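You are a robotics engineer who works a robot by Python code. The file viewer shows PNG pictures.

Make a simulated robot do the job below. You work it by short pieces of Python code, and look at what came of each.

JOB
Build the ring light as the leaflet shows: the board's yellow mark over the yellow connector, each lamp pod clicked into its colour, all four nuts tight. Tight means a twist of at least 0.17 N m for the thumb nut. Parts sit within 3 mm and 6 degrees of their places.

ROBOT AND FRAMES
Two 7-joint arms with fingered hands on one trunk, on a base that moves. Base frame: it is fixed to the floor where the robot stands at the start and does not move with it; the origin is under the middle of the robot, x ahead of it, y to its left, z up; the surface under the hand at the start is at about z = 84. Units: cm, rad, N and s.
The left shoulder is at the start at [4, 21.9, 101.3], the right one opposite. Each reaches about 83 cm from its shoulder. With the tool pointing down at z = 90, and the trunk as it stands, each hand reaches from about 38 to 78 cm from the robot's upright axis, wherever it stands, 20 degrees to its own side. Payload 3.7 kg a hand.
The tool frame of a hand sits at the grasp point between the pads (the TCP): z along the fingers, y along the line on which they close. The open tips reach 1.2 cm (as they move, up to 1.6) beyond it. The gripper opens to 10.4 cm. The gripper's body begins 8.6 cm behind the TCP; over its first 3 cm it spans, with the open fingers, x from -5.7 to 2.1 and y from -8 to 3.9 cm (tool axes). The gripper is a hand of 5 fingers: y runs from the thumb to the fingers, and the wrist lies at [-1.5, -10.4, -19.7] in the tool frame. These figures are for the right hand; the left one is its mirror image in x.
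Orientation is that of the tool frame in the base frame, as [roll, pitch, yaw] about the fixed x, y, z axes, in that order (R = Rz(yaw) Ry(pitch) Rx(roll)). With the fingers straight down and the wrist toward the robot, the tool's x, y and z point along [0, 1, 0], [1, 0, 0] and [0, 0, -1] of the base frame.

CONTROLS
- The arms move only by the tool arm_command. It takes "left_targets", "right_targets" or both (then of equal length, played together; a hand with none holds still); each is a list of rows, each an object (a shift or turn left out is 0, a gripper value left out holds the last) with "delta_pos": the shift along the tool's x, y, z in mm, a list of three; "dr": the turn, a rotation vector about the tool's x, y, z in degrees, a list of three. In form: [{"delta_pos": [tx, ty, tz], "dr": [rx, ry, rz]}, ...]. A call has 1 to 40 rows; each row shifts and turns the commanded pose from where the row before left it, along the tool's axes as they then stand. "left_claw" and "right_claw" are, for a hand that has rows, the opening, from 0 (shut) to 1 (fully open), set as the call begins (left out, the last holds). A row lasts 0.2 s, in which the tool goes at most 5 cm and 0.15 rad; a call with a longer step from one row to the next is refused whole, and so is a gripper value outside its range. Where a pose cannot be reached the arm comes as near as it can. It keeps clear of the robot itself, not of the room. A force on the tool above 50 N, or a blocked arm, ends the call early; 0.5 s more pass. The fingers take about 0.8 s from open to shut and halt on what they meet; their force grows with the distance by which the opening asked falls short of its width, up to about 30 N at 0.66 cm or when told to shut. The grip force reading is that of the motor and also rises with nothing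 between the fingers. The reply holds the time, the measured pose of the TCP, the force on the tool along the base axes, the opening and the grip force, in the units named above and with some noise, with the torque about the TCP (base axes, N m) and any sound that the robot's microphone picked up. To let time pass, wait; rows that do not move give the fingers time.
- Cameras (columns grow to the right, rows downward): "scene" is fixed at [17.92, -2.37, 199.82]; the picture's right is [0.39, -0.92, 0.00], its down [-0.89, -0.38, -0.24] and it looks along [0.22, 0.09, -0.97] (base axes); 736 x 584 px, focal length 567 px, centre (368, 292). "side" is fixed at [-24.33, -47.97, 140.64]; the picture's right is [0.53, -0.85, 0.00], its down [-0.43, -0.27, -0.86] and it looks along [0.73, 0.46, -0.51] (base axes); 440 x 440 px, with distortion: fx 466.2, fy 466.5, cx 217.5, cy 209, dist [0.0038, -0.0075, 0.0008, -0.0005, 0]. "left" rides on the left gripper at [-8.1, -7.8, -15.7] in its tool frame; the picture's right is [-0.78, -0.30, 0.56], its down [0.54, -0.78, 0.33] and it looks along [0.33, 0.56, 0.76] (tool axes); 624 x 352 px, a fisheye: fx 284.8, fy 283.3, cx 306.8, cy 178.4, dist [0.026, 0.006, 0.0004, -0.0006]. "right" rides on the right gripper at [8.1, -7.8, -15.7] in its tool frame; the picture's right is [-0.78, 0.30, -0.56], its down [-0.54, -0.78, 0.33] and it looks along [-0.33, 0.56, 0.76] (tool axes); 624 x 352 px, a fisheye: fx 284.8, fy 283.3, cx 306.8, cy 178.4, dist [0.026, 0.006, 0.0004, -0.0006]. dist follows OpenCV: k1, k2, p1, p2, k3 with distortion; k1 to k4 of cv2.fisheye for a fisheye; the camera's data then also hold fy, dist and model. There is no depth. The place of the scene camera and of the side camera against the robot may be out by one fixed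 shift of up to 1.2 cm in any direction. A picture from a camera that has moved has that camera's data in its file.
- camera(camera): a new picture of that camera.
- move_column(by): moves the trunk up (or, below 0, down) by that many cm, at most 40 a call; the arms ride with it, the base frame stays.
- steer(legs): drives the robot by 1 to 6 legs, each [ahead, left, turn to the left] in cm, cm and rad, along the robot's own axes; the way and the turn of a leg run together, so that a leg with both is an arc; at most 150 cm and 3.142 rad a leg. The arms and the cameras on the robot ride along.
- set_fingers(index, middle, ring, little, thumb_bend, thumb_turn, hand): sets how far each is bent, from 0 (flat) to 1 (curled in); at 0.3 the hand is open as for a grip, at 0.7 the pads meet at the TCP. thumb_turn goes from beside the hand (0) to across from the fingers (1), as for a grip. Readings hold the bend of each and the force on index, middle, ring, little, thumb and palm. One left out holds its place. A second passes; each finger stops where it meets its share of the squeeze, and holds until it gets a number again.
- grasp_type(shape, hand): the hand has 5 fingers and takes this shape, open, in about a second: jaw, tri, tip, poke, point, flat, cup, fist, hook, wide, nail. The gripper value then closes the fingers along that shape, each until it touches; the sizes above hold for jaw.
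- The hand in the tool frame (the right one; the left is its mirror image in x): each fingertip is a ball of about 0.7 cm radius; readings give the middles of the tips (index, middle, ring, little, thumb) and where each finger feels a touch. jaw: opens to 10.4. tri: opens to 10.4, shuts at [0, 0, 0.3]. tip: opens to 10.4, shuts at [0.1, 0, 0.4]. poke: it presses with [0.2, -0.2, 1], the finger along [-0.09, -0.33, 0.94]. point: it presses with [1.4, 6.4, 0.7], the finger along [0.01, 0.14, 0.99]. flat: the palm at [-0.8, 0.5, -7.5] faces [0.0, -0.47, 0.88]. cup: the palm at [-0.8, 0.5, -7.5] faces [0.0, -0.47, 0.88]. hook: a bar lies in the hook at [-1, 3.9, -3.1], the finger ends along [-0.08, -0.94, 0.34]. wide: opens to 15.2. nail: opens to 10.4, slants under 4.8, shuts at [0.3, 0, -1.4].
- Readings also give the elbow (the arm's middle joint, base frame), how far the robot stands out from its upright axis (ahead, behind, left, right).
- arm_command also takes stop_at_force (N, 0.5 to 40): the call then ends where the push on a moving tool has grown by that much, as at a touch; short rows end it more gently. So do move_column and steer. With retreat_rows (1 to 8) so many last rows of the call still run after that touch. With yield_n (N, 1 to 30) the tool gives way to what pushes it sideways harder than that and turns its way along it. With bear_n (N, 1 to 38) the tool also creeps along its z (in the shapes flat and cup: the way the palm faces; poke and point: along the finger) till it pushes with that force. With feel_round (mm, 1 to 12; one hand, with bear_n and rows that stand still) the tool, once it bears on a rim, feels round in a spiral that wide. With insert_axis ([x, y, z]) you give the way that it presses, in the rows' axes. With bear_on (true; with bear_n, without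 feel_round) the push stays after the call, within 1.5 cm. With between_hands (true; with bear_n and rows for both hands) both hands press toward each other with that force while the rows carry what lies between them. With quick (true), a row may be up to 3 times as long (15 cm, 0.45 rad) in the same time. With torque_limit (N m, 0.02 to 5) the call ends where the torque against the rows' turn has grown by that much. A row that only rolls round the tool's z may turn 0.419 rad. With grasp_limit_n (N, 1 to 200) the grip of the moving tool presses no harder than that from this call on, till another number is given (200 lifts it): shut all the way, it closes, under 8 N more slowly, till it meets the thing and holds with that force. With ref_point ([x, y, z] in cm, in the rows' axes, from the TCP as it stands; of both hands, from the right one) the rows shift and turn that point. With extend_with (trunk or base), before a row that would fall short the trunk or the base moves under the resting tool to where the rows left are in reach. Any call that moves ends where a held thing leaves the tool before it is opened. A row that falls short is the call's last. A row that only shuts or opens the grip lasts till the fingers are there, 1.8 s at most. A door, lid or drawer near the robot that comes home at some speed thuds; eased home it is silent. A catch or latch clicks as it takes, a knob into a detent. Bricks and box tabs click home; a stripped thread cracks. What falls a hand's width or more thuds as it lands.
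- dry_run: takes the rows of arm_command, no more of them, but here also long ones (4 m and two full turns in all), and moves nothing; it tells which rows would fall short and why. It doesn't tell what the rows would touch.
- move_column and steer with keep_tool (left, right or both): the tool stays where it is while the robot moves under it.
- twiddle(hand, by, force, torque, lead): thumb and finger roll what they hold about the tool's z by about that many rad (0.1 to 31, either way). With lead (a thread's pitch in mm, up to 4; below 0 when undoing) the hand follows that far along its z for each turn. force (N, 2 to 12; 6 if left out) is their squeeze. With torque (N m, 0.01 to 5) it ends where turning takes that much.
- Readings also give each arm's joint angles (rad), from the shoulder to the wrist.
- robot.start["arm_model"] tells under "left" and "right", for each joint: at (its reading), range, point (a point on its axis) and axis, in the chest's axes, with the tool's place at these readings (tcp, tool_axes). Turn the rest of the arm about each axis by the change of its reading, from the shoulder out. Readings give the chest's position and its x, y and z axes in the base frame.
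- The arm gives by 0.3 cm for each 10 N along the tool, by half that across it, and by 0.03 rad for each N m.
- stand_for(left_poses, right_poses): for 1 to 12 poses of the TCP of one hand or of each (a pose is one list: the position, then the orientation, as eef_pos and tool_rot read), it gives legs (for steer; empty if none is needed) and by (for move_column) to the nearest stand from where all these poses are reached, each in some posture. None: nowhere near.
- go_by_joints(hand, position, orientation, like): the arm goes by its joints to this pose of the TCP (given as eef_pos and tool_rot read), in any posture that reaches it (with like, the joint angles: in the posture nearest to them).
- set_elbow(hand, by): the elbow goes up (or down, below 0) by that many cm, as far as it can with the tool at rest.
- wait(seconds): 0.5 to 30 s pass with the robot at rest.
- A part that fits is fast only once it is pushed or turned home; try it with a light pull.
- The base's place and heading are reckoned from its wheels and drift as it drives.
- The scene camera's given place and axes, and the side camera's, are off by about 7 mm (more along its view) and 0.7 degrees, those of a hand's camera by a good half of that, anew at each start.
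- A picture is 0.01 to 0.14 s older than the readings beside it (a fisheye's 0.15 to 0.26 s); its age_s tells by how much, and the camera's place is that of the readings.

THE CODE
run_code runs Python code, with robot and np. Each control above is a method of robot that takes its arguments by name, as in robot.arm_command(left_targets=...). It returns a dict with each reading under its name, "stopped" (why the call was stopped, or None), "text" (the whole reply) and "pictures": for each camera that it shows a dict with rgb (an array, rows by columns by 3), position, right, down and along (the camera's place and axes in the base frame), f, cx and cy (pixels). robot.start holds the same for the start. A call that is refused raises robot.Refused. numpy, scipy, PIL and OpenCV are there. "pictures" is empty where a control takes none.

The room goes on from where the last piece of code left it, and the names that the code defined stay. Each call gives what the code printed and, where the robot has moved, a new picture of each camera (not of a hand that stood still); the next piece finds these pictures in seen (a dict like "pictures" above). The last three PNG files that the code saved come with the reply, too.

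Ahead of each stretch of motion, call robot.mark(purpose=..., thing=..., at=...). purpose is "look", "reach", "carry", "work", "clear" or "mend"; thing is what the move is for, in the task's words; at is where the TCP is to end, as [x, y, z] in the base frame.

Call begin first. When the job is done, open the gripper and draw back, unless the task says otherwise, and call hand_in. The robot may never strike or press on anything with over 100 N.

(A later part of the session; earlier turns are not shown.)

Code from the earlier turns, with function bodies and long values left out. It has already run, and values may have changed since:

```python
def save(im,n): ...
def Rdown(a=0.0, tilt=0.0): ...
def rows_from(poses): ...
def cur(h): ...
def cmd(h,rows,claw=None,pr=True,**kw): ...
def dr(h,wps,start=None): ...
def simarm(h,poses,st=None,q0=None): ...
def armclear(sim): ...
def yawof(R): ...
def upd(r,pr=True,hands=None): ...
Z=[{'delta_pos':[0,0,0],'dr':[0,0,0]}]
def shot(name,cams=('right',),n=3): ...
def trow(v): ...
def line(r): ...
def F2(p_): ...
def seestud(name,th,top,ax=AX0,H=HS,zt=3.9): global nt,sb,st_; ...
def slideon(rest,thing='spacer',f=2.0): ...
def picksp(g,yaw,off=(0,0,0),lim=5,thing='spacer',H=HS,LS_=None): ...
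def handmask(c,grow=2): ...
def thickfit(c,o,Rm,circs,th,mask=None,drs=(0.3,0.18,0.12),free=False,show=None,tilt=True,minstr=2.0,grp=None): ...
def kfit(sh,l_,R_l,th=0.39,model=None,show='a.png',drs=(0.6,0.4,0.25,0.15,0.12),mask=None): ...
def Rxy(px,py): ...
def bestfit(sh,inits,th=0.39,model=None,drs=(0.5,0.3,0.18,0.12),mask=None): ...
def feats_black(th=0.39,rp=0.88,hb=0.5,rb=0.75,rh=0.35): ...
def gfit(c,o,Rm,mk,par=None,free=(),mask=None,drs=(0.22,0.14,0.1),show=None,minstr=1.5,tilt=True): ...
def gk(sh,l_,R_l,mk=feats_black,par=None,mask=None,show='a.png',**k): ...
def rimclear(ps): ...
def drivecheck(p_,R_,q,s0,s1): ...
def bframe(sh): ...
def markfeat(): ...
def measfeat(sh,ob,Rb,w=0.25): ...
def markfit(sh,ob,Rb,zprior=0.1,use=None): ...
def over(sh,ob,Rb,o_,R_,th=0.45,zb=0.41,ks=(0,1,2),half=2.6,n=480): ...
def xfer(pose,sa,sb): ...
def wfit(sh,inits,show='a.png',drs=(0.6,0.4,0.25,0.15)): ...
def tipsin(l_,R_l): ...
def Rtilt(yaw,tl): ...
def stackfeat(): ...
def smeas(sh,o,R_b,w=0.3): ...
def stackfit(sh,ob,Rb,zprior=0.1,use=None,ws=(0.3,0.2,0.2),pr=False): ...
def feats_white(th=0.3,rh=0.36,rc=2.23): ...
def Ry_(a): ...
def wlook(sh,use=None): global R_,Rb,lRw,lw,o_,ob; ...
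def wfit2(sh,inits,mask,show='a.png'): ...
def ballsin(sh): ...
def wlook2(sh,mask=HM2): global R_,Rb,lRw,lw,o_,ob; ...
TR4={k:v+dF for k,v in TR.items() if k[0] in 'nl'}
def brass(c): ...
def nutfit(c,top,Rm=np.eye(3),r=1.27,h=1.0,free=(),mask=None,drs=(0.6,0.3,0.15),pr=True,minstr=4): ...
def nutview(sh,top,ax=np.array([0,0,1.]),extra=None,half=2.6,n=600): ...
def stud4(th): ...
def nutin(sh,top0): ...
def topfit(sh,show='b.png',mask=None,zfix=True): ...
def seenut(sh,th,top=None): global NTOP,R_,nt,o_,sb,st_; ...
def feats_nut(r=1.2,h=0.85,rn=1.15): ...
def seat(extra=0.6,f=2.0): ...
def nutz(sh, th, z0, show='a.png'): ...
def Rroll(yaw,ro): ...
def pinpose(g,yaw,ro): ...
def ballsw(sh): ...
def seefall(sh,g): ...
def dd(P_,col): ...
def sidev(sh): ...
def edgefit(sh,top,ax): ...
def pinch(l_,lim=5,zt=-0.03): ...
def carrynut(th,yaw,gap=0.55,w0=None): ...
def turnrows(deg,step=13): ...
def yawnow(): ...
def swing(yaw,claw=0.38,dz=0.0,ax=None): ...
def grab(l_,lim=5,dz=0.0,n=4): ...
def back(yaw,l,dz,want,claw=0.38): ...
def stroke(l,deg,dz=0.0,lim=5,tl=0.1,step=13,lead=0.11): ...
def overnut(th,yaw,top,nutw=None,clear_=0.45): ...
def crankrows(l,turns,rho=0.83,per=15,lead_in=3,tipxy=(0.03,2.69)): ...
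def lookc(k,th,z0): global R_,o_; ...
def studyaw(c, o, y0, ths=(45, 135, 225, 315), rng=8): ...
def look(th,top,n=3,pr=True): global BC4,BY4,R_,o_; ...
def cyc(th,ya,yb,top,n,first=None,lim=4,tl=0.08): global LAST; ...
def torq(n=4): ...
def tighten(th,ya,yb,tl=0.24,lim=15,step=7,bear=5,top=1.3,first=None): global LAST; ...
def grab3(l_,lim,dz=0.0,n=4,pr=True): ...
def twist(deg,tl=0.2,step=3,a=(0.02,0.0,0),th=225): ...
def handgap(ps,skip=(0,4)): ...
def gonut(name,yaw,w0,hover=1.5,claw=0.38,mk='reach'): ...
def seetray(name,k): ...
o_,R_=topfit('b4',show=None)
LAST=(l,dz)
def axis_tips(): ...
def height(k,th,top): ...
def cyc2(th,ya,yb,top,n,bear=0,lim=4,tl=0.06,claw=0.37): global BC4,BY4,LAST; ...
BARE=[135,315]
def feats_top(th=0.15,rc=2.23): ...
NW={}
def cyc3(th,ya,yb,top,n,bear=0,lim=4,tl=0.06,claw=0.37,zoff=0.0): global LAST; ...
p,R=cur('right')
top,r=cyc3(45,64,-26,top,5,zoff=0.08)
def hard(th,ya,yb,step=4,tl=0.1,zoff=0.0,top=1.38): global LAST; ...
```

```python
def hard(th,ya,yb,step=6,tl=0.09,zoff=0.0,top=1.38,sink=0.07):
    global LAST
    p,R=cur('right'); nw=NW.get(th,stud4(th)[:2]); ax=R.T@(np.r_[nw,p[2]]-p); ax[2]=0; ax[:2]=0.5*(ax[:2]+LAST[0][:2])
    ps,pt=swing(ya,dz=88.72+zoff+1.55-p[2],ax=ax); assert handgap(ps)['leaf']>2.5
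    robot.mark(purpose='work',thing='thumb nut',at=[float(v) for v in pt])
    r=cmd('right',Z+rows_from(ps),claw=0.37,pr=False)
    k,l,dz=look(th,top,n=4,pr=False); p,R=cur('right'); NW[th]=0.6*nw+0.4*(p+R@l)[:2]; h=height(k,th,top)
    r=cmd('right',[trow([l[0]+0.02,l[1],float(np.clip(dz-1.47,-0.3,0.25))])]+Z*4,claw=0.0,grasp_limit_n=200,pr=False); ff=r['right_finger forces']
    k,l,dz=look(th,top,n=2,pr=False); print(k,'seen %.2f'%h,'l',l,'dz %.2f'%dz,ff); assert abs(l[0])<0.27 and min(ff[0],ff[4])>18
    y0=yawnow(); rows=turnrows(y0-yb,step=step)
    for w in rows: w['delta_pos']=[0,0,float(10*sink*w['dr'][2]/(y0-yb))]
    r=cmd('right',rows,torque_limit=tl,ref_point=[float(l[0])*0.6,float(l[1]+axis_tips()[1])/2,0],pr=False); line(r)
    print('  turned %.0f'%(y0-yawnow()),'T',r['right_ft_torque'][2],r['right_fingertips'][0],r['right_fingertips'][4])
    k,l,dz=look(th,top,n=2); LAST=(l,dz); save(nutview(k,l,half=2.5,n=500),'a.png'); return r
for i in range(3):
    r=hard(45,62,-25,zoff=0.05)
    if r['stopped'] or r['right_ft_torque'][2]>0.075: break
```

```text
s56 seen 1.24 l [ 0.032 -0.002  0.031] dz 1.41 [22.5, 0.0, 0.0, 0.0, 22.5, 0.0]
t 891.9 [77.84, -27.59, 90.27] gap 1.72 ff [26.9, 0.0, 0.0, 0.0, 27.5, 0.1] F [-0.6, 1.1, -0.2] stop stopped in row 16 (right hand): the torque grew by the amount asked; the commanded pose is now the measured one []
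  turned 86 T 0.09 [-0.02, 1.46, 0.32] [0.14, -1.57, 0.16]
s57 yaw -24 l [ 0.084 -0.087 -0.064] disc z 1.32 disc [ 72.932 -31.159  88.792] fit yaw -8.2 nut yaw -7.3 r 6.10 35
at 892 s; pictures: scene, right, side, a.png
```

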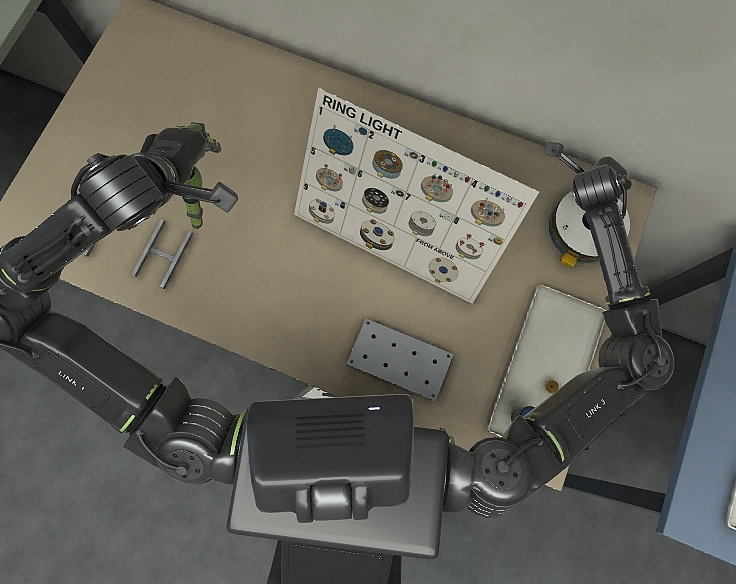

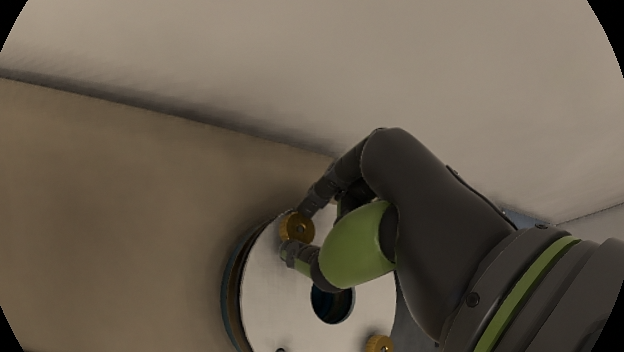

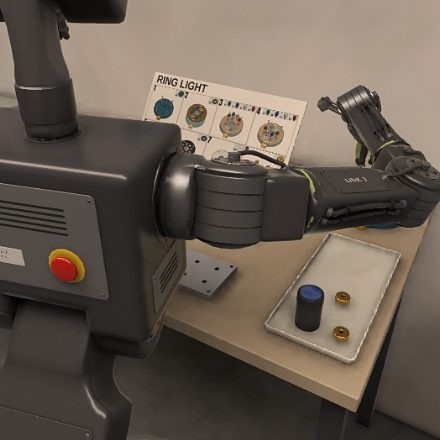

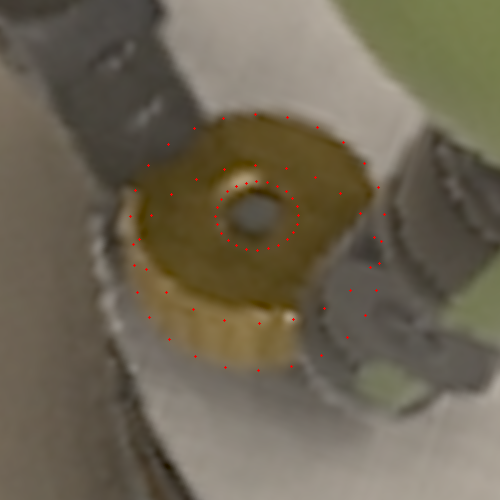

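```python
def snug(th,ymin,T0,top=1.38,goal=0.205):
    global LAST
    T=T0
    for i in range(6):
        l,dz=LAST; d=float(np.clip((0.235-T)/0.0085,3,13)); d=min(d,yawnow()-ymin)
        if d<2: print('out of range'); break
        n=int(np.ceil(d/1.5)); rows=[dict(delta_pos=[0,0,0.3/n],dr=[0,0,d/n])]*n
        r=cmd('right',rows+Z,torque_limit=max(0.08,0.29-T),ref_point=[0.02,float(l[1]+axis_tips()[1])/2,0],pr=False); Ts=[r['right_ft_torque'][2]]
        snd=[x for x in r['text'].split('\n') if 'heard' in x or 'sound' in x]
        for j in range(2 if Ts[0]<0.16 else 4): r2=upd(robot.wait(seconds=0.5),False); Ts.append(r2['right_ft_torque'][2]); snd+=[x for x in r2['text'].split('\n') if 'heard' in x or 'sound' in x]
        T=float(np.mean(Ts)); print('+%.1f'%d,'yaw %.1f'%yawnow(),Ts,'mean %.3f'%T,r2['right_fingertips'][0],r2['right_fingertips'][4],r2['right_finger forces'],r2.get('right_mean force'),r['stopped'] or '',snd)
        k,l,dz=look(th,top,n=2); LAST=(l,dz)
        if T>=goal or abs(l[0])>0.3 or abs(r2['right_fingertips'][4][0])>0.45 or r2['right_finger forces'][0]<15: break
    save(nutview(k,l,half=2.5,n=500),'a.png'); return T
p,R=cur('right'); robot.mark(purpose='work',thing='thumb nut',at=[float(v) for v in p])
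T=snug(45,-50,0.1)
```

```text
+13.0 yaw -37.0 [0.08, 0.09, 0.1] mean 0.090 [-0.04, 1.63, 0.34] [0.01, -1.59, 0.14] [27.4, 0.0, 0.0, 0.0, 28.1, 0.1] [-0.24, 0.64, 0.51]  []
s58 yaw -37 l [ 0.041 -0.126 -0.129] disc z 1.25 disc [ 72.94  -31.123  88.926] fit yaw -8.1 nut yaw -7.1 r 6.06 33
+13.0 yaw -49.8 [0.11, 0.08, 0.13] mean 0.107 [0.07, 1.61, 0.25] [0.12, -1.58, 0.22] [26.8, 0.0, 0.0, 0.0, 27.4, 0.0] [-0.04, 0.15, 0.61]  []
s59 yaw -50 l [ 0.095 -0.092 -0.048] disc z 1.33 disc [ 73.044 -31.142  88.821] fit yaw -8.1 nut yaw -7.6 r 6.09 34
out of range
at 898 s; pictures: scene, right, side, a.png
```

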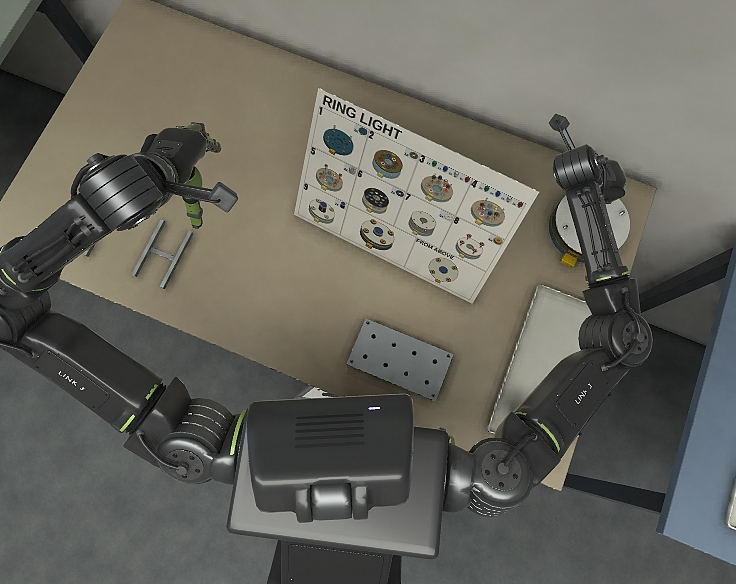

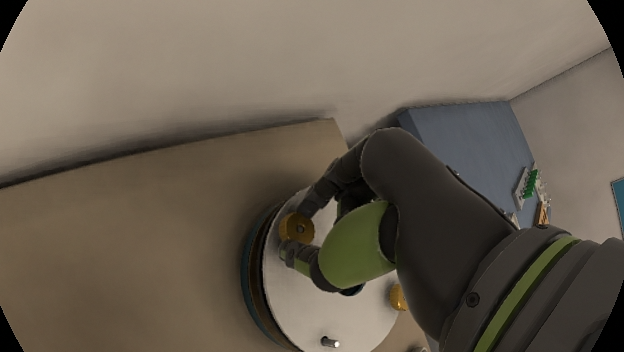

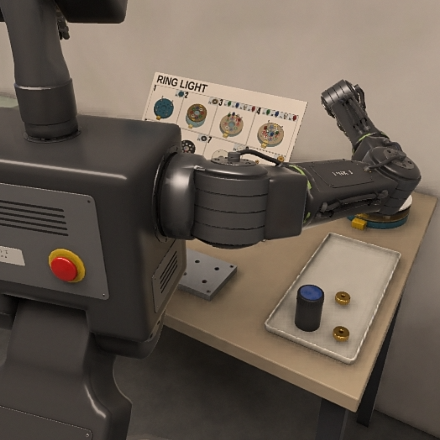

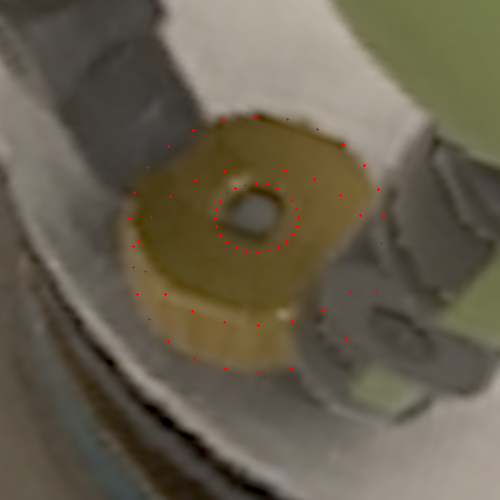

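```python
def regrip(th,ya,zoff=0.0,top=1.38):
    global LAST
    p,R=cur('right'); nw=NW.get(th,stud4(th)[:2]); ax=R.T@(np.r_[nw,p[2]]-p); ax[2]=0; ax[:2]=0.5*(ax[:2]+LAST[0][:2])
    ps,pt=swing(ya,dz=88.72+zoff+1.55-p[2],ax=ax)
    robot.mark(purpose='work',thing='thumb nut',at=[float(v) for v in pt])
    r=cmd('right',Z+rows_from(ps),claw=0.37,pr=False)
    k,l,dz=look(th,top,n=4,pr=False); p,R=cur('right'); NW[th]=0.6*nw+0.4*(p+R@l)[:2]; h=height(k,th,top)
    r=cmd('right',[trow([l[0]+0.02,l[1],float(np.clip(dz-1.47,-0.3,0.25))])]+Z*5,claw=0.0,grasp_limit_n=200,pr=False); ff=r['right_finger forces']
    k,l,dz=look(th,top,n=2,pr=False); print(k,'seen %.2f'%h,'l',l,'dz %.2f'%dz,ff); LAST=(l,dz); assert abs(l[0])<0.27 and min(ff[0],ff[4])>18
def wind(th,ymin,steps,top=1.38,goal=0.21):
    global LAST
    T=0.0
    for d,rate in steps:
        l,dz=LAST; d=min(d,yawnow()-ymin)
        if d<2: print('end of range'); break
        n=int(np.ceil(d/rate)); rows=[dict(delta_pos=[-0.5*l[0]*0/n,0,0.006*d/n],dr=[0,0,d/n])]*n
        r=cmd('right',rows+Z,torque_limit=max(0.08,0.27-T),ref_point=[float(l[0])*0.5,float(l[1]+axis_tips()[1])/2,0],pr=False); Ts=[r['right_ft_torque'][2]]; r2=r
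        snd=[x for x in r['text'].split('\n') if 'heard' in x or 'sound' in x]
        for j in range(1 if max(Ts[0],T)<0.165 else 3): r2=upd(robot.wait(seconds=0.5),False); Ts.append(r2['right_ft_torque'][2]); snd+=[x for x in r2['text'].split('\n') if 'heard' in x or 'sound' in x]
        T=float(np.mean(Ts)); k,l,dz=look(th,top,n=2,pr=False); LAST=(l,dz)
        print('+%.1f'%d,'yaw %.1f'%yawnow(),Ts,'mean %.3f'%T,'tips x',r2['right_fingertips'][0][0],r2['right_fingertips'][4][0],'ff',r2['right_finger forces'][0],r2.get('right_mean force'),'l',l[:2],'dz %.2f'%dz,'disc',o_[:2],'%.1f'%yawof(R_),r['stopped'] or '',snd)
        if (T>=goal and len(Ts)>3) or abs(l[0])>0.32 or abs(r2['right_fingertips'][4][0])>0.5 or r2['right_finger forces'][0]<15: break
    save(nutview(k,l,half=2.5,n=500),'a.png'); return T
regrip(45,62,zoff=0.05)
T=wind(45,-32,[(14,2),(25,2.5),(28,3),(28,3)])
```

```text
s61 seen 1.24 l [-0.018  0.004  0.03 ] dz 1.41 [27.3, 0.0, 0.1, 0.0, 26.6, 0.0]
+14.0 yaw 47.9 [0.13, 0.12] mean 0.125 tips x 0.1 0.12 ff 26.0 [-2.41, 1.75, 0.2] l [-0.382  0.058] dz 1.43 disc [ 73.147 -31.259] -9.6  []
at 905 s; pictures: scene, right, side, a.png
```

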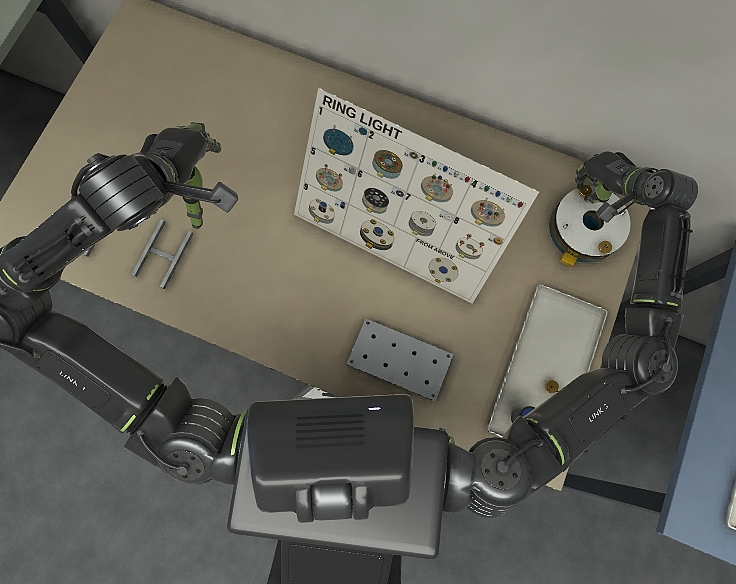

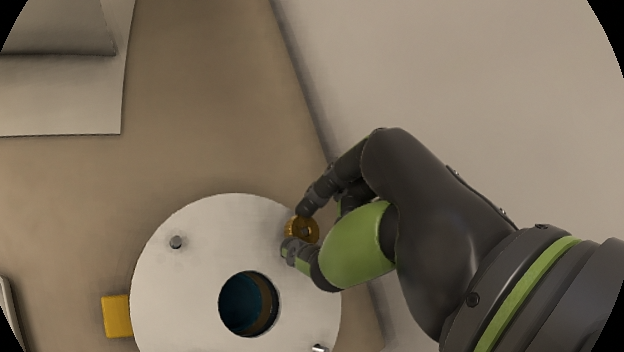

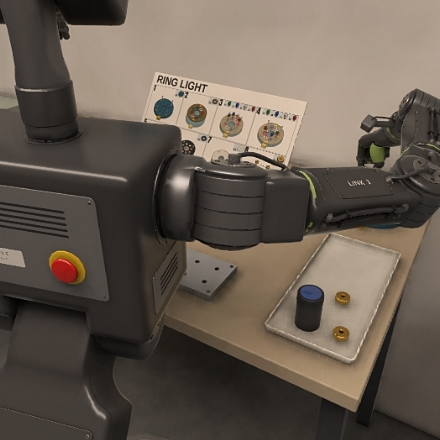

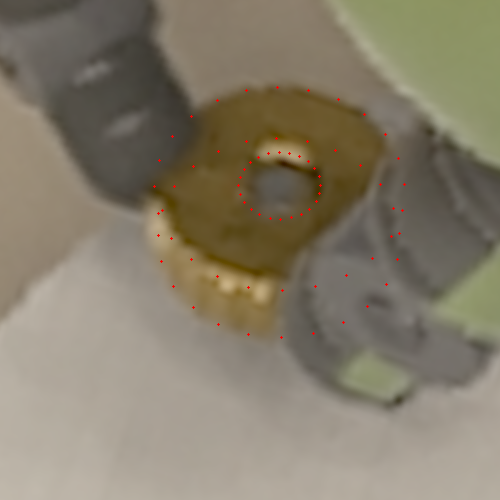

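```python
def recentre(th,top=1.38,x0=0.06):
    global LAST
    l,dz=LAST; p,R=cur('right'); robot.mark(purpose='work',thing='thumb nut',at=[float(v) for v in p+R@[l[0],l[1],0]])
    r=cmd('right',Z+[trow([l[0]-x0,l[1],float(np.clip(dz-1.45,-0.2,0.2))])]+Z,claw=0.33,pr=False)
    k,l,dz=look(th,top,n=4); p,R=cur('right'); NW[th]=(p+R@l)[:2]
    d=[l[0]-x0,l[1],0]
    r=cmd('right',([trow(d)] if np.linalg.norm(d)>0.08 else [])+Z*5,claw=0.0,grasp_limit_n=200,pr=False); ff=r['right_finger forces']
    k,l,dz=look(th,top,n=3,pr=False); print(k,'l',l,'dz %.2f'%dz,ff,r['right_fingertips'][0],r['right_fingertips'][4],r.get('right_touch'),r.get('right_mean force')); LAST=(l,dz)
recentre(45)
assert abs(LAST[0][0]-0.06)<0.15
T=wind(45,-48,[(9,1.5),(9,1.5),(15,2),(20,2.5)])
```

```text
s63 yaw 48 l [0.169 0.122 0.16 ] disc z 1.54 disc [ 73.15  -31.237  88.807] fit yaw -9.7 nut yaw -9.3 r 6.12 37
s64 l [ 0.171 -0.041  0.057] dz 1.44 [26.9, 0.0, 0.1, 0.1, 28.1, 0.1] [0.1, 1.65, 0.3] [0.05, -1.53, 0.29] [[0.04, 1.09, 0.32], None, None, None, [-0.04, -1.19, 0.34]] [-0.28, -0.96, 0.13]
+9.0 yaw 38.7 [0.02, 0.04] mean 0.030 tips x 0.06 -0.08 ff 27.3 [0.71, -1.14, -0.1] l [0.098 0.   ] dz 1.42 disc [ 73.116 -31.227] -9.7  []
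+9.0 yaw 30.0 [0.14, 0.16] mean 0.150 tips x -0.02 -0.08 ff 27.8 [1.23, -1.18, 0.15] l [ 0.088 -0.021] dz 1.44 disc [ 73.141 -31.269] -9.7  []
+15.0 yaw 15.0 [0.19, 0.23, 0.22, 0.18] mean 0.205 tips x -0.02 -0.01 ff 27.8 [0.49, -1.68, -0.3] l [ 0.136 -0.032] dz 1.42 disc [ 73.091 -31.252] -9.8  []
+20.0 yaw -4.7 [0.23, 0.26, 0.24, 0.22] mean 0.237 tips x 0.16 -0.12 ff 28.3 [-1.25, -2.28, -1.05] l [ 0.075 -0.068] dz 1.41 disc [ 73.116 -31.247] -9.8  []
at 920 s; pictures: scene, right, side, a.png
```

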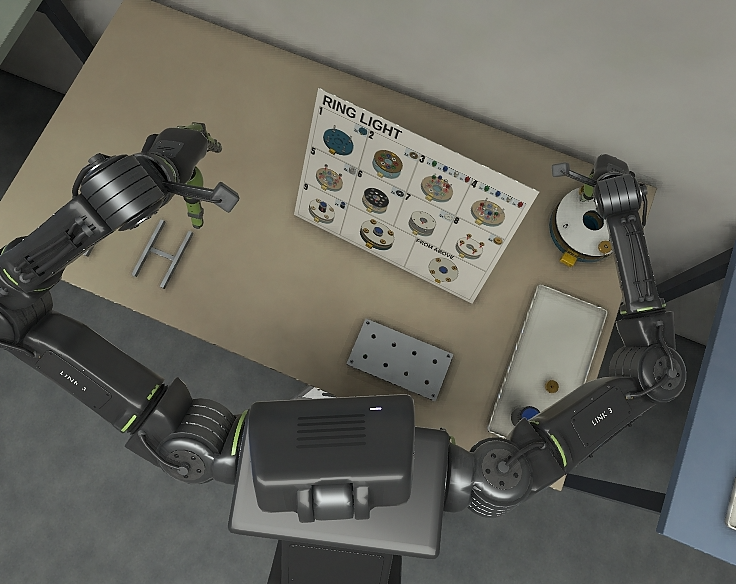

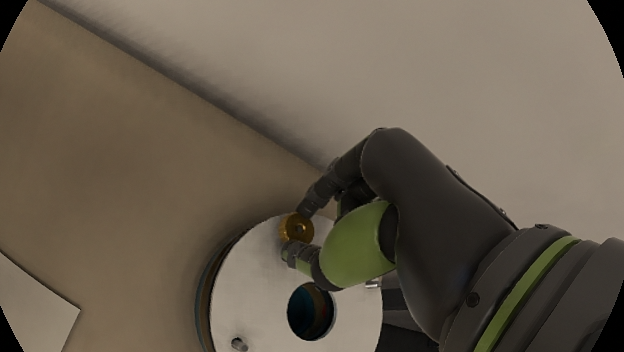

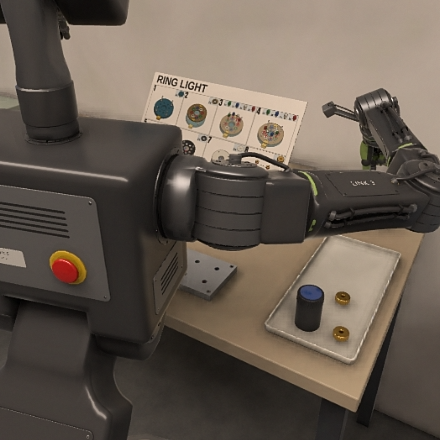

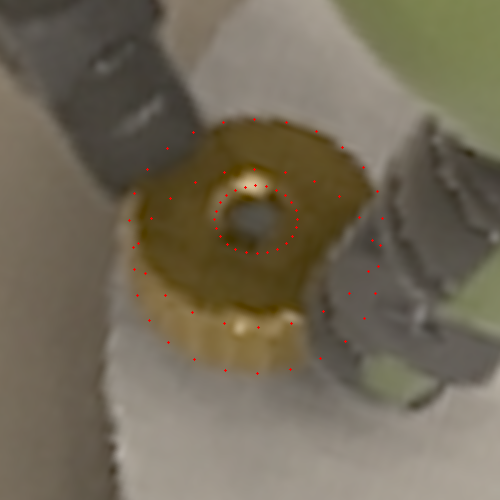

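```python
BC4=np.array([73.12,-31.24,86.22]); BY4=-9.6
p,R=cur('right')
for y_ in (55,65,75):
    pt=np.array(TR4['nC']); print(y_,dr('right',[(p+[0,0,3.5],Rdown(3)),(np.array([56,-34,93.5]),Rdown(40)),(pt+[0,0,4],Rdown(y_)),(pt,Rdown(y_))]),handgap([(pt,Rdown(y_))]))
ps,pt=gonut('nC',72,[(p+[0,0,3.6],Rdown(3)),(np.array([56,-34,93.5]),Rdown(42))])
robot.mark(purpose='clear',thing='thumb nut',at=[float(v) for v in p+[0,0,3]])
r=cmd('right',Z*2,claw=0.38,grasp_limit_n=5,pr=False); line(r)
robot.mark(purpose='reach',thing='thumb nut',at=[float(v) for v in pt])
r=cmd('right',rows_from(ps)+Z,pr=False); line(r); print(r['right_elbow'],r['right_tool_rot'],yawnow())
l_=seetray('nC','c1')
```

```text
55 every row is in reach {'table': 2.0, 'stack': 21.5, 'studs': 22.3, 'conn': 20.3, 'tray': -0.6, 'lens': 5.1, 'leaf': 18.9, 'wall': 45.1}
65 every row is in reach {'table': 2.0, 'stack': 21.4, 'studs': 22.3, 'conn': 20.2, 'tray': -0.6, 'lens': 5.9, 'leaf': 18.9, 'wall': 45.1}
75 every row is in reach {'table': 2.0, 'stack': 21.4, 'studs': 22.4, 'conn': 20.2, 'tray': -0.6, 'lens': 5.5, 'leaf': 19.1, 'wall': 45.3}
17 {'table': 3.5, 'stack': 3.8, 'studs': 2.5, 'conn': 6.9, 'tray': 0.9, 'lens': 5.9, 'leaf': 4.1, 'wall': 9.5} every row is in reach
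t 922.0 [78.13, -27.56, 90.33] gap 4.19 ff [0.0, 0.1, 0.0, 0.1, 0.0, 0.1] F [-0.32, -0.57, -0.75] stop None []
t 926.2 [38.36, -34.39, 87.07] gap 4.19 ff [0.0, 0.1, 0.1, 0.0, 0.0, 0.0] F [0.0, -0.7, 0.0] stop None []
[10.47, -54.02, 117.62] [-3.141, 0.006, 2.818] 71.45930292976813
nut [ 38.251 -34.531  85.71 ] r 1.220 h 0.85 med 0.015 33
in tool [ 0.103 -0.292  1.416]
at 926 s; pictures: scene, right, side, a.png
```

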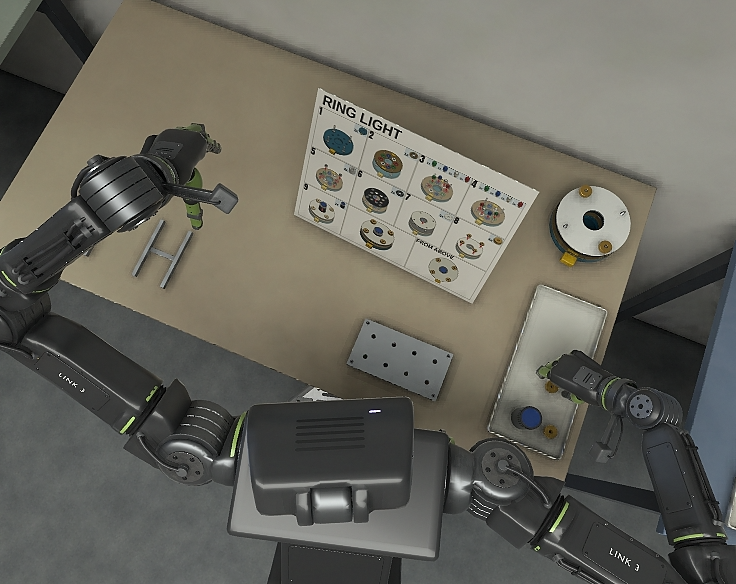

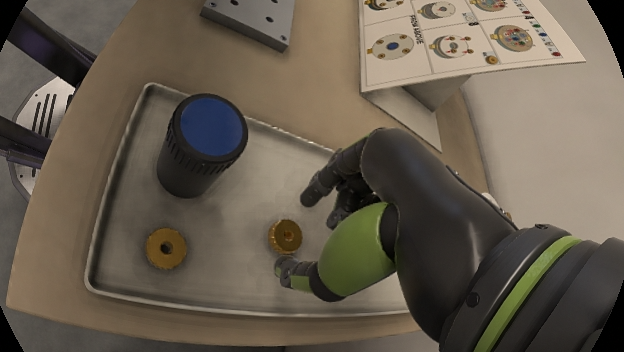

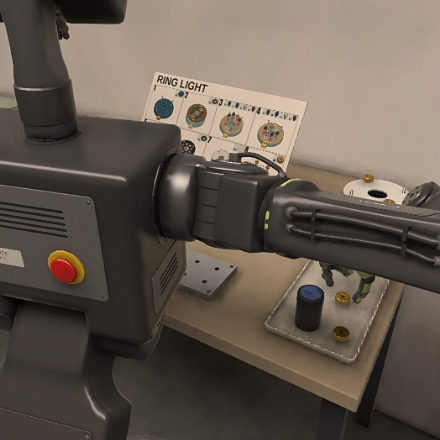

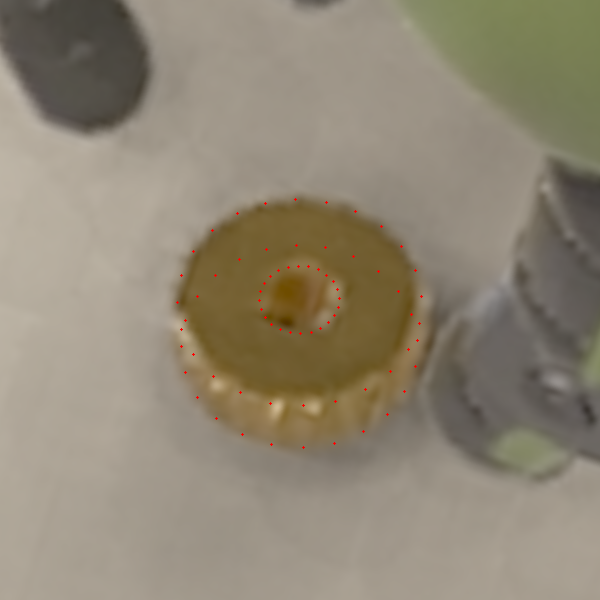

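```python
p,R=cur('right'); robot.mark(purpose='reach',thing='thumb nut',at=[float(v) for v in p+R@l_])
pinch(l_)
shot('c2',n=3); NTOP=nutin('c2',np.array([0.02,0,-0.03])); print(NTOP); save(nutview('c2',NTOP),'c.png')
assert np.linalg.norm(NTOP[:2])<0.35
carrynut(315,52)
seenut('c3',315)
```

```text
t 929.3 [38.18, -34.52, 85.54] gap 2.15 ff [4.8, 0.0, 0.1, 0.0, 4.8, 0.0] F [-0.02, 0.14, -0.01] stop None []
[[0.11, 1.64, 0.52], [-0.91, -0.31, -5.56], [-2.46, -0.59, -6.25], [-3.62, -0.48, -6.88], [-0.03, -1.89, 0.15]] [[0.15, 1.09, 0.34], None, None, None, [-0.13, -1.27, 0.23]]
[-0.    -0.064 -0.03 ]
16 {'table': 2.4, 'stack': 2.1, 'studs': 1.3, 'conn': 7.7, 'tray': -0.2, 'lens': 5.6, 'leaf': 15.9, 'wall': 6.8} every row is in reach
t 933.7 [76.65, -36.31, 92.0] gap 1.95 ff [4.8, 0.0, 0.0, 0.0, 5.0, 0.0] F [-0.01, -0.07, -0.58] stop None []
[[0.05, 1.06, 0.38], None, None, None, [0.04, -1.26, 0.26]] [2.618, -0.175]
top [ 73.084 -31.346  88.672] yaw -10.00 [0. 0. 1.] 0.012 162 182
nut top [ 0.045 -0.078 -0.03 ] stud tip [-0.027 -0.119  1.728] [ 0.002 -0.004 -1.   ] miss [-0.071 -0.044  0.   ] height 0.46
at 934 s; pictures: scene, right, side, c.png, b.png, a.png
```

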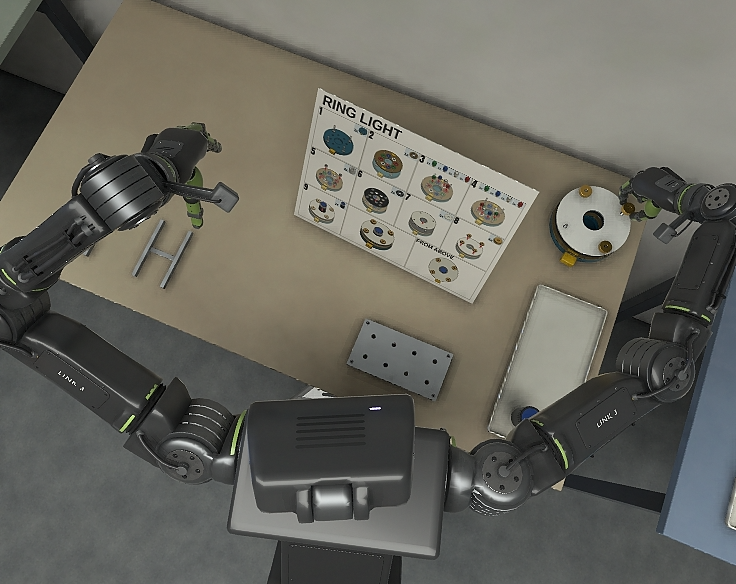

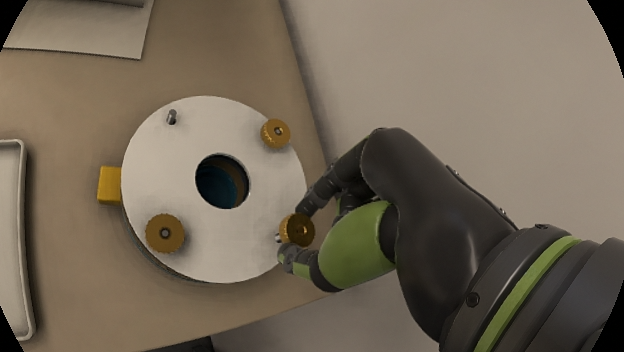

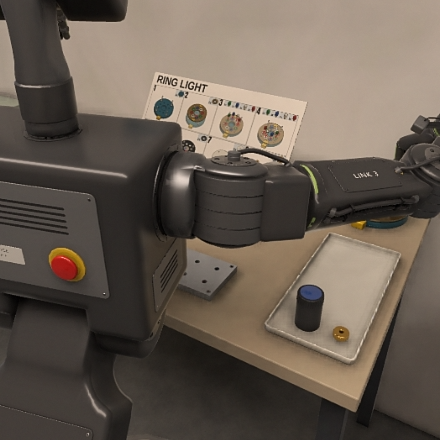

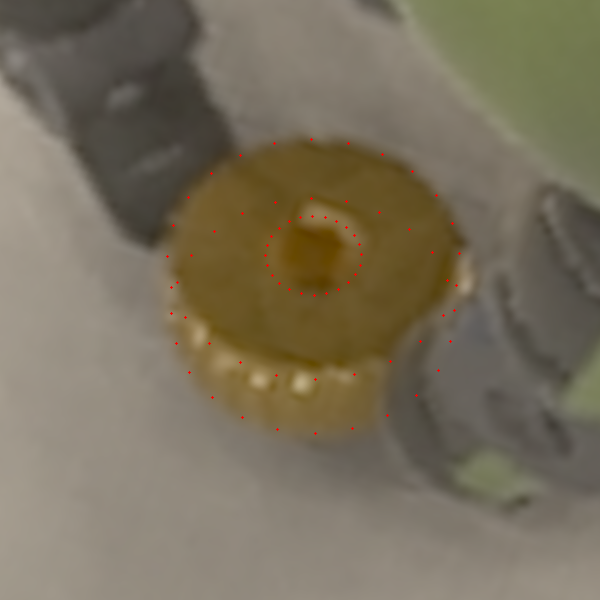

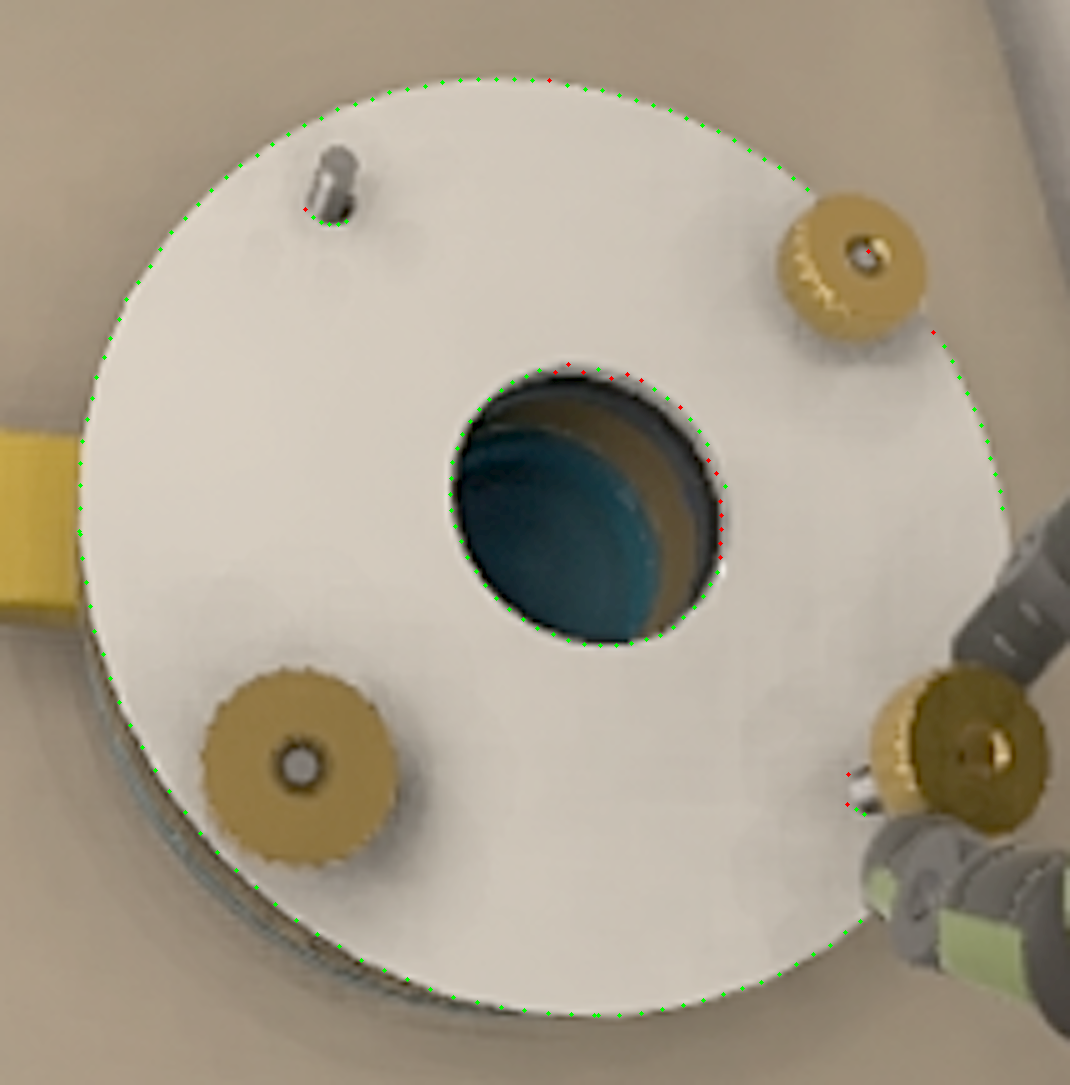

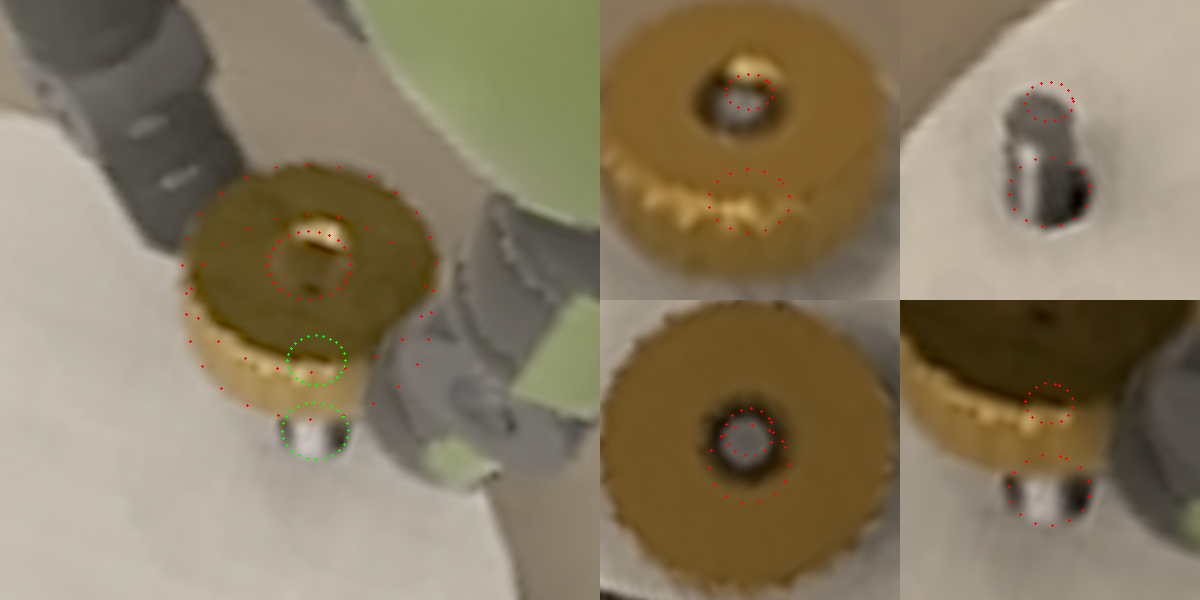

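```python
st_=st_+np.array([0.03,0.02,0])
r=seat(extra=1.05,f=2.5)
BARE=[135]; BY4=-9.9
shot('c4',n=3); o_,R_=topfit('c4',show=None); h_,l_=nutz('c4',315,1.75)
```

```text
t 936.4 [76.86, -36.4, 90.72] gap 1.96 ff [5.0, 0.0, 0.0, 0.1, 5.1, 0.1] F [-0.1, 1.2, -0.6] stop None []
[[0.09, 1.09, 0.32], None, None, None, [0.06, -1.31, 0.25]] [-0.03, 0.02, -0.02] on by 0.82
top [ 73.085 -31.235  88.761] yaw -10.04 [0. 0. 1.] 0.012 161 175
nut top over disc 1.93 side miss 0.03 in tool [ 0.068 -0.067 -0.068] disc in tool z 1.86
at 936 s; pictures: scene, right, side, a.png
```

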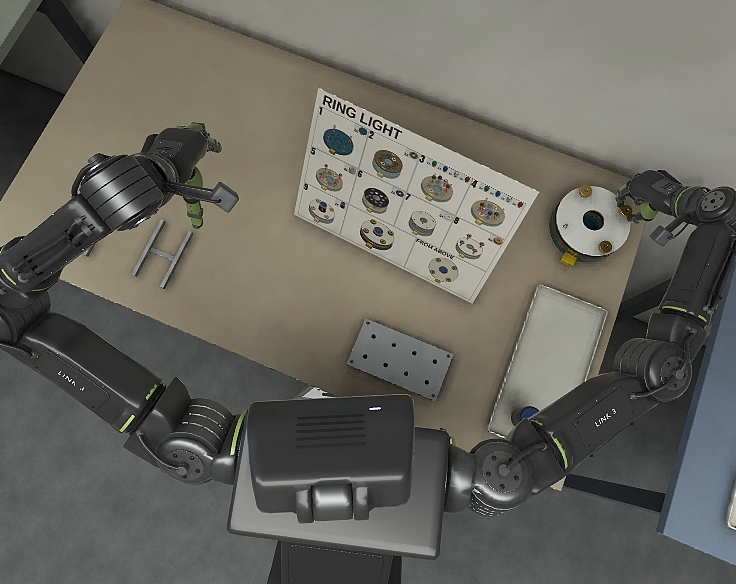

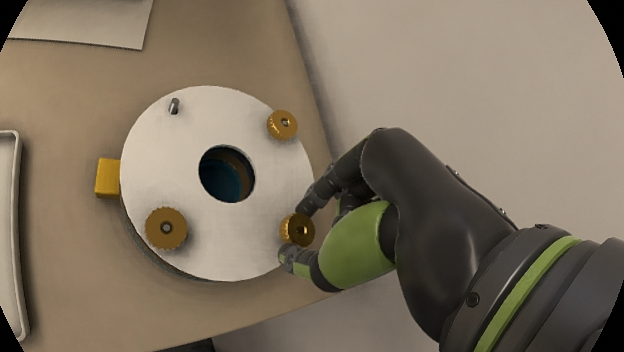

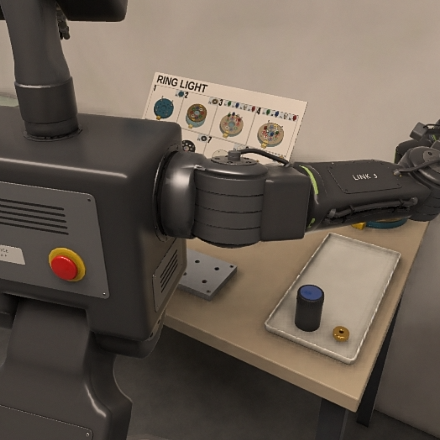

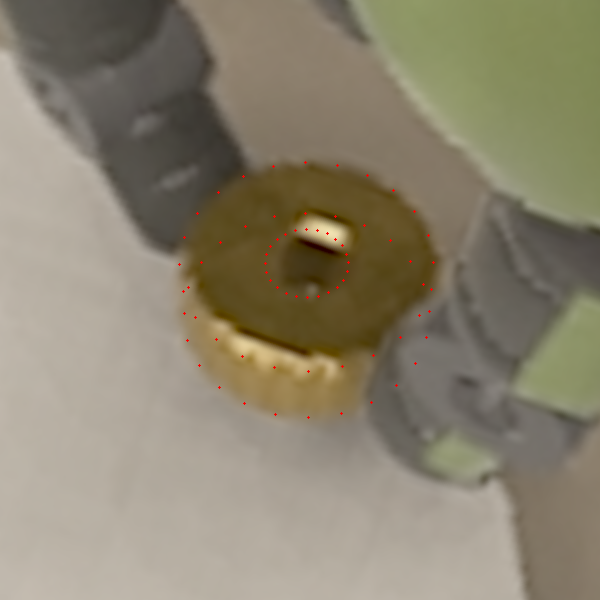

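```python
p,R=cur('right')
for yb in (-70,-85,-100):
    ps=[(p,Rdown(y_)) for y_ in np.linspace(52,yb,14)]; print(yb,handgap(ps),armclear(simarm('right',ps)),dr('right',ps[4::3]))
```

```text
-70 {'table': 7.0, 'stack': 0.8, 'studs': 0.5, 'conn': 9.7, 'tray': 15.9, 'lens': 32.6, 'leaf': 8.0, 'wall': 5.2} (8.5, 13, array([ 45., -38., 108.])) every row is in reach
-85 {'table': 7.0, 'stack': 0.8, 'studs': 0.5, 'conn': 9.7, 'tray': 15.9, 'lens': 32.6, 'leaf': 8.0, 'wall': 2.8} (8.0, 13, array([ 47., -35., 108.])) every row is in reach
-100 {'table': 7.0, 'stack': 0.8, 'studs': 0.5, 'conn': 9.7, 'tray': 15.9, 'lens': 32.6, 'leaf': 8.0, 'wall': 0.8} (7.0, 13, array([ 48., -30., 110.])) every row is in reach
at 936 s; pictures: scene, side
```

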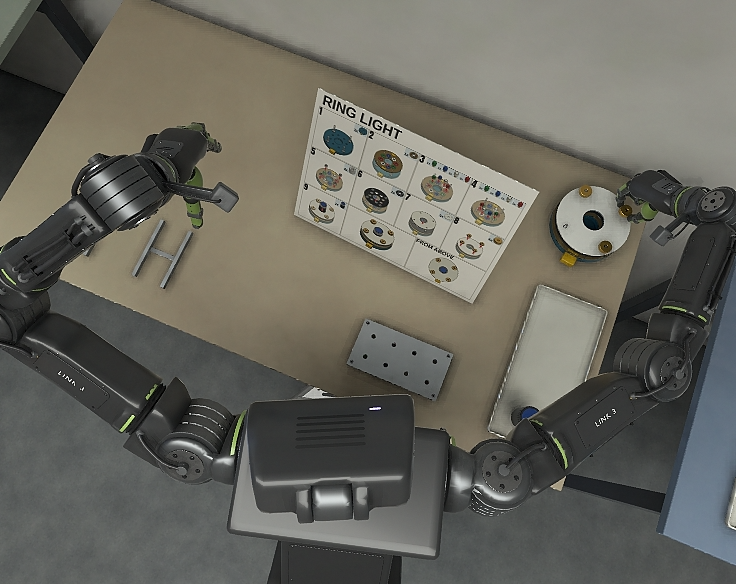

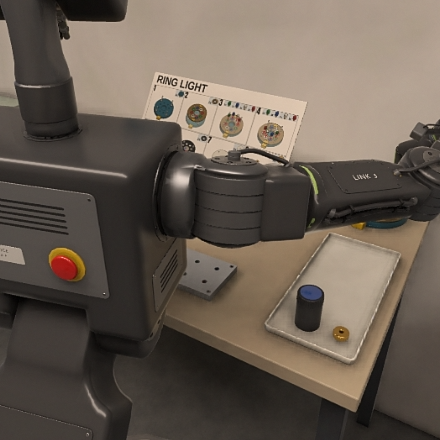

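```python
p,R=cur('right'); robot.mark(purpose='work',thing='thumb nut',at=[float(v) for v in p-[0,0,0.2]])
r=cmd('right',[trow([0,0,0.12])]+Z*2+turnrows(128),bear_n=1.5,torque_limit=0.1,ref_point=[0.05,-0.09,0],pr=False); line(r); print(r['right_ft_torque'],yawnow(),r.get('right_touch'),r['right_elbow'])
assert not r['stopped'] and r['right_finger forces'][0]>1.5
k,l,dz=look(315,1.78); LAST=(l,dz); print(height(k,315,1.78))
NW[315]=np.array([76.72,-36.36])
top,r=cyc3(315,50,-76,1.78,3,bear=1)
```

```text
t 939.7 [76.64, -36.6, 90.44] gap 1.85 ff [3.9, 0.0, 0.1, 0.0, 5.2, 0.0] F [-0.4, 1.9, 1.5] stop None []
[0.01, 0.02, 0.03] -76.30627473982561 [[-0.01, 1.12, 0.47], None, None, None, [-0.02, -1.31, 0.3]] [45.24, -37.4, 107.13]
s69 yaw -76 l [ 0.178 -0.201 -0.258] disc z 1.52 disc [ 73.205 -31.359  88.816] fit yaw -9.5 nut yaw -9.5 r 6.14 34
1.7397810432795353
s70 t 947 top~1.78 seen 1.65 l [ 0.092 -0.125] dz 1.47 z 90.34 disc [ 72.971 -31.281] -9.4 | turned 127 end [ 0.192 -0.137] z 90.27 ff 5.1 4.0 F [2.1, -0.8, 1.8] T 0.01 
s71 t 955 top~1.74 seen 1.63 l [ 0.072 -0.091] dz 1.56 z 90.40 disc [ 73.066 -31.491] -9.2 | turned 127 end [ 0.141 -0.266] z 90.34 ff 5.9 4.5 F [3.2, -0.9, 0.2] T 0.01 
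s72 t 962 top~1.71 seen 1.54 l [-0.119 -0.105] dz 1.67 z 90.37 disc [ 73.097 -31.37 ] -9.9 | turned 126 end [-0.011  0.072] z 90.36 ff 3.0 3.6 F [-0.4, -0.1, 0.2] T 0.02 
s73 yaw -76 l [ 0.203 -0.079 -0.185] disc z 1.49 disc [ 73.256 -31.268  88.816] fit yaw -11.3 nut yaw -9.4 r 6.14 35
at 963 s; pictures: scene, right, side, a.png
```

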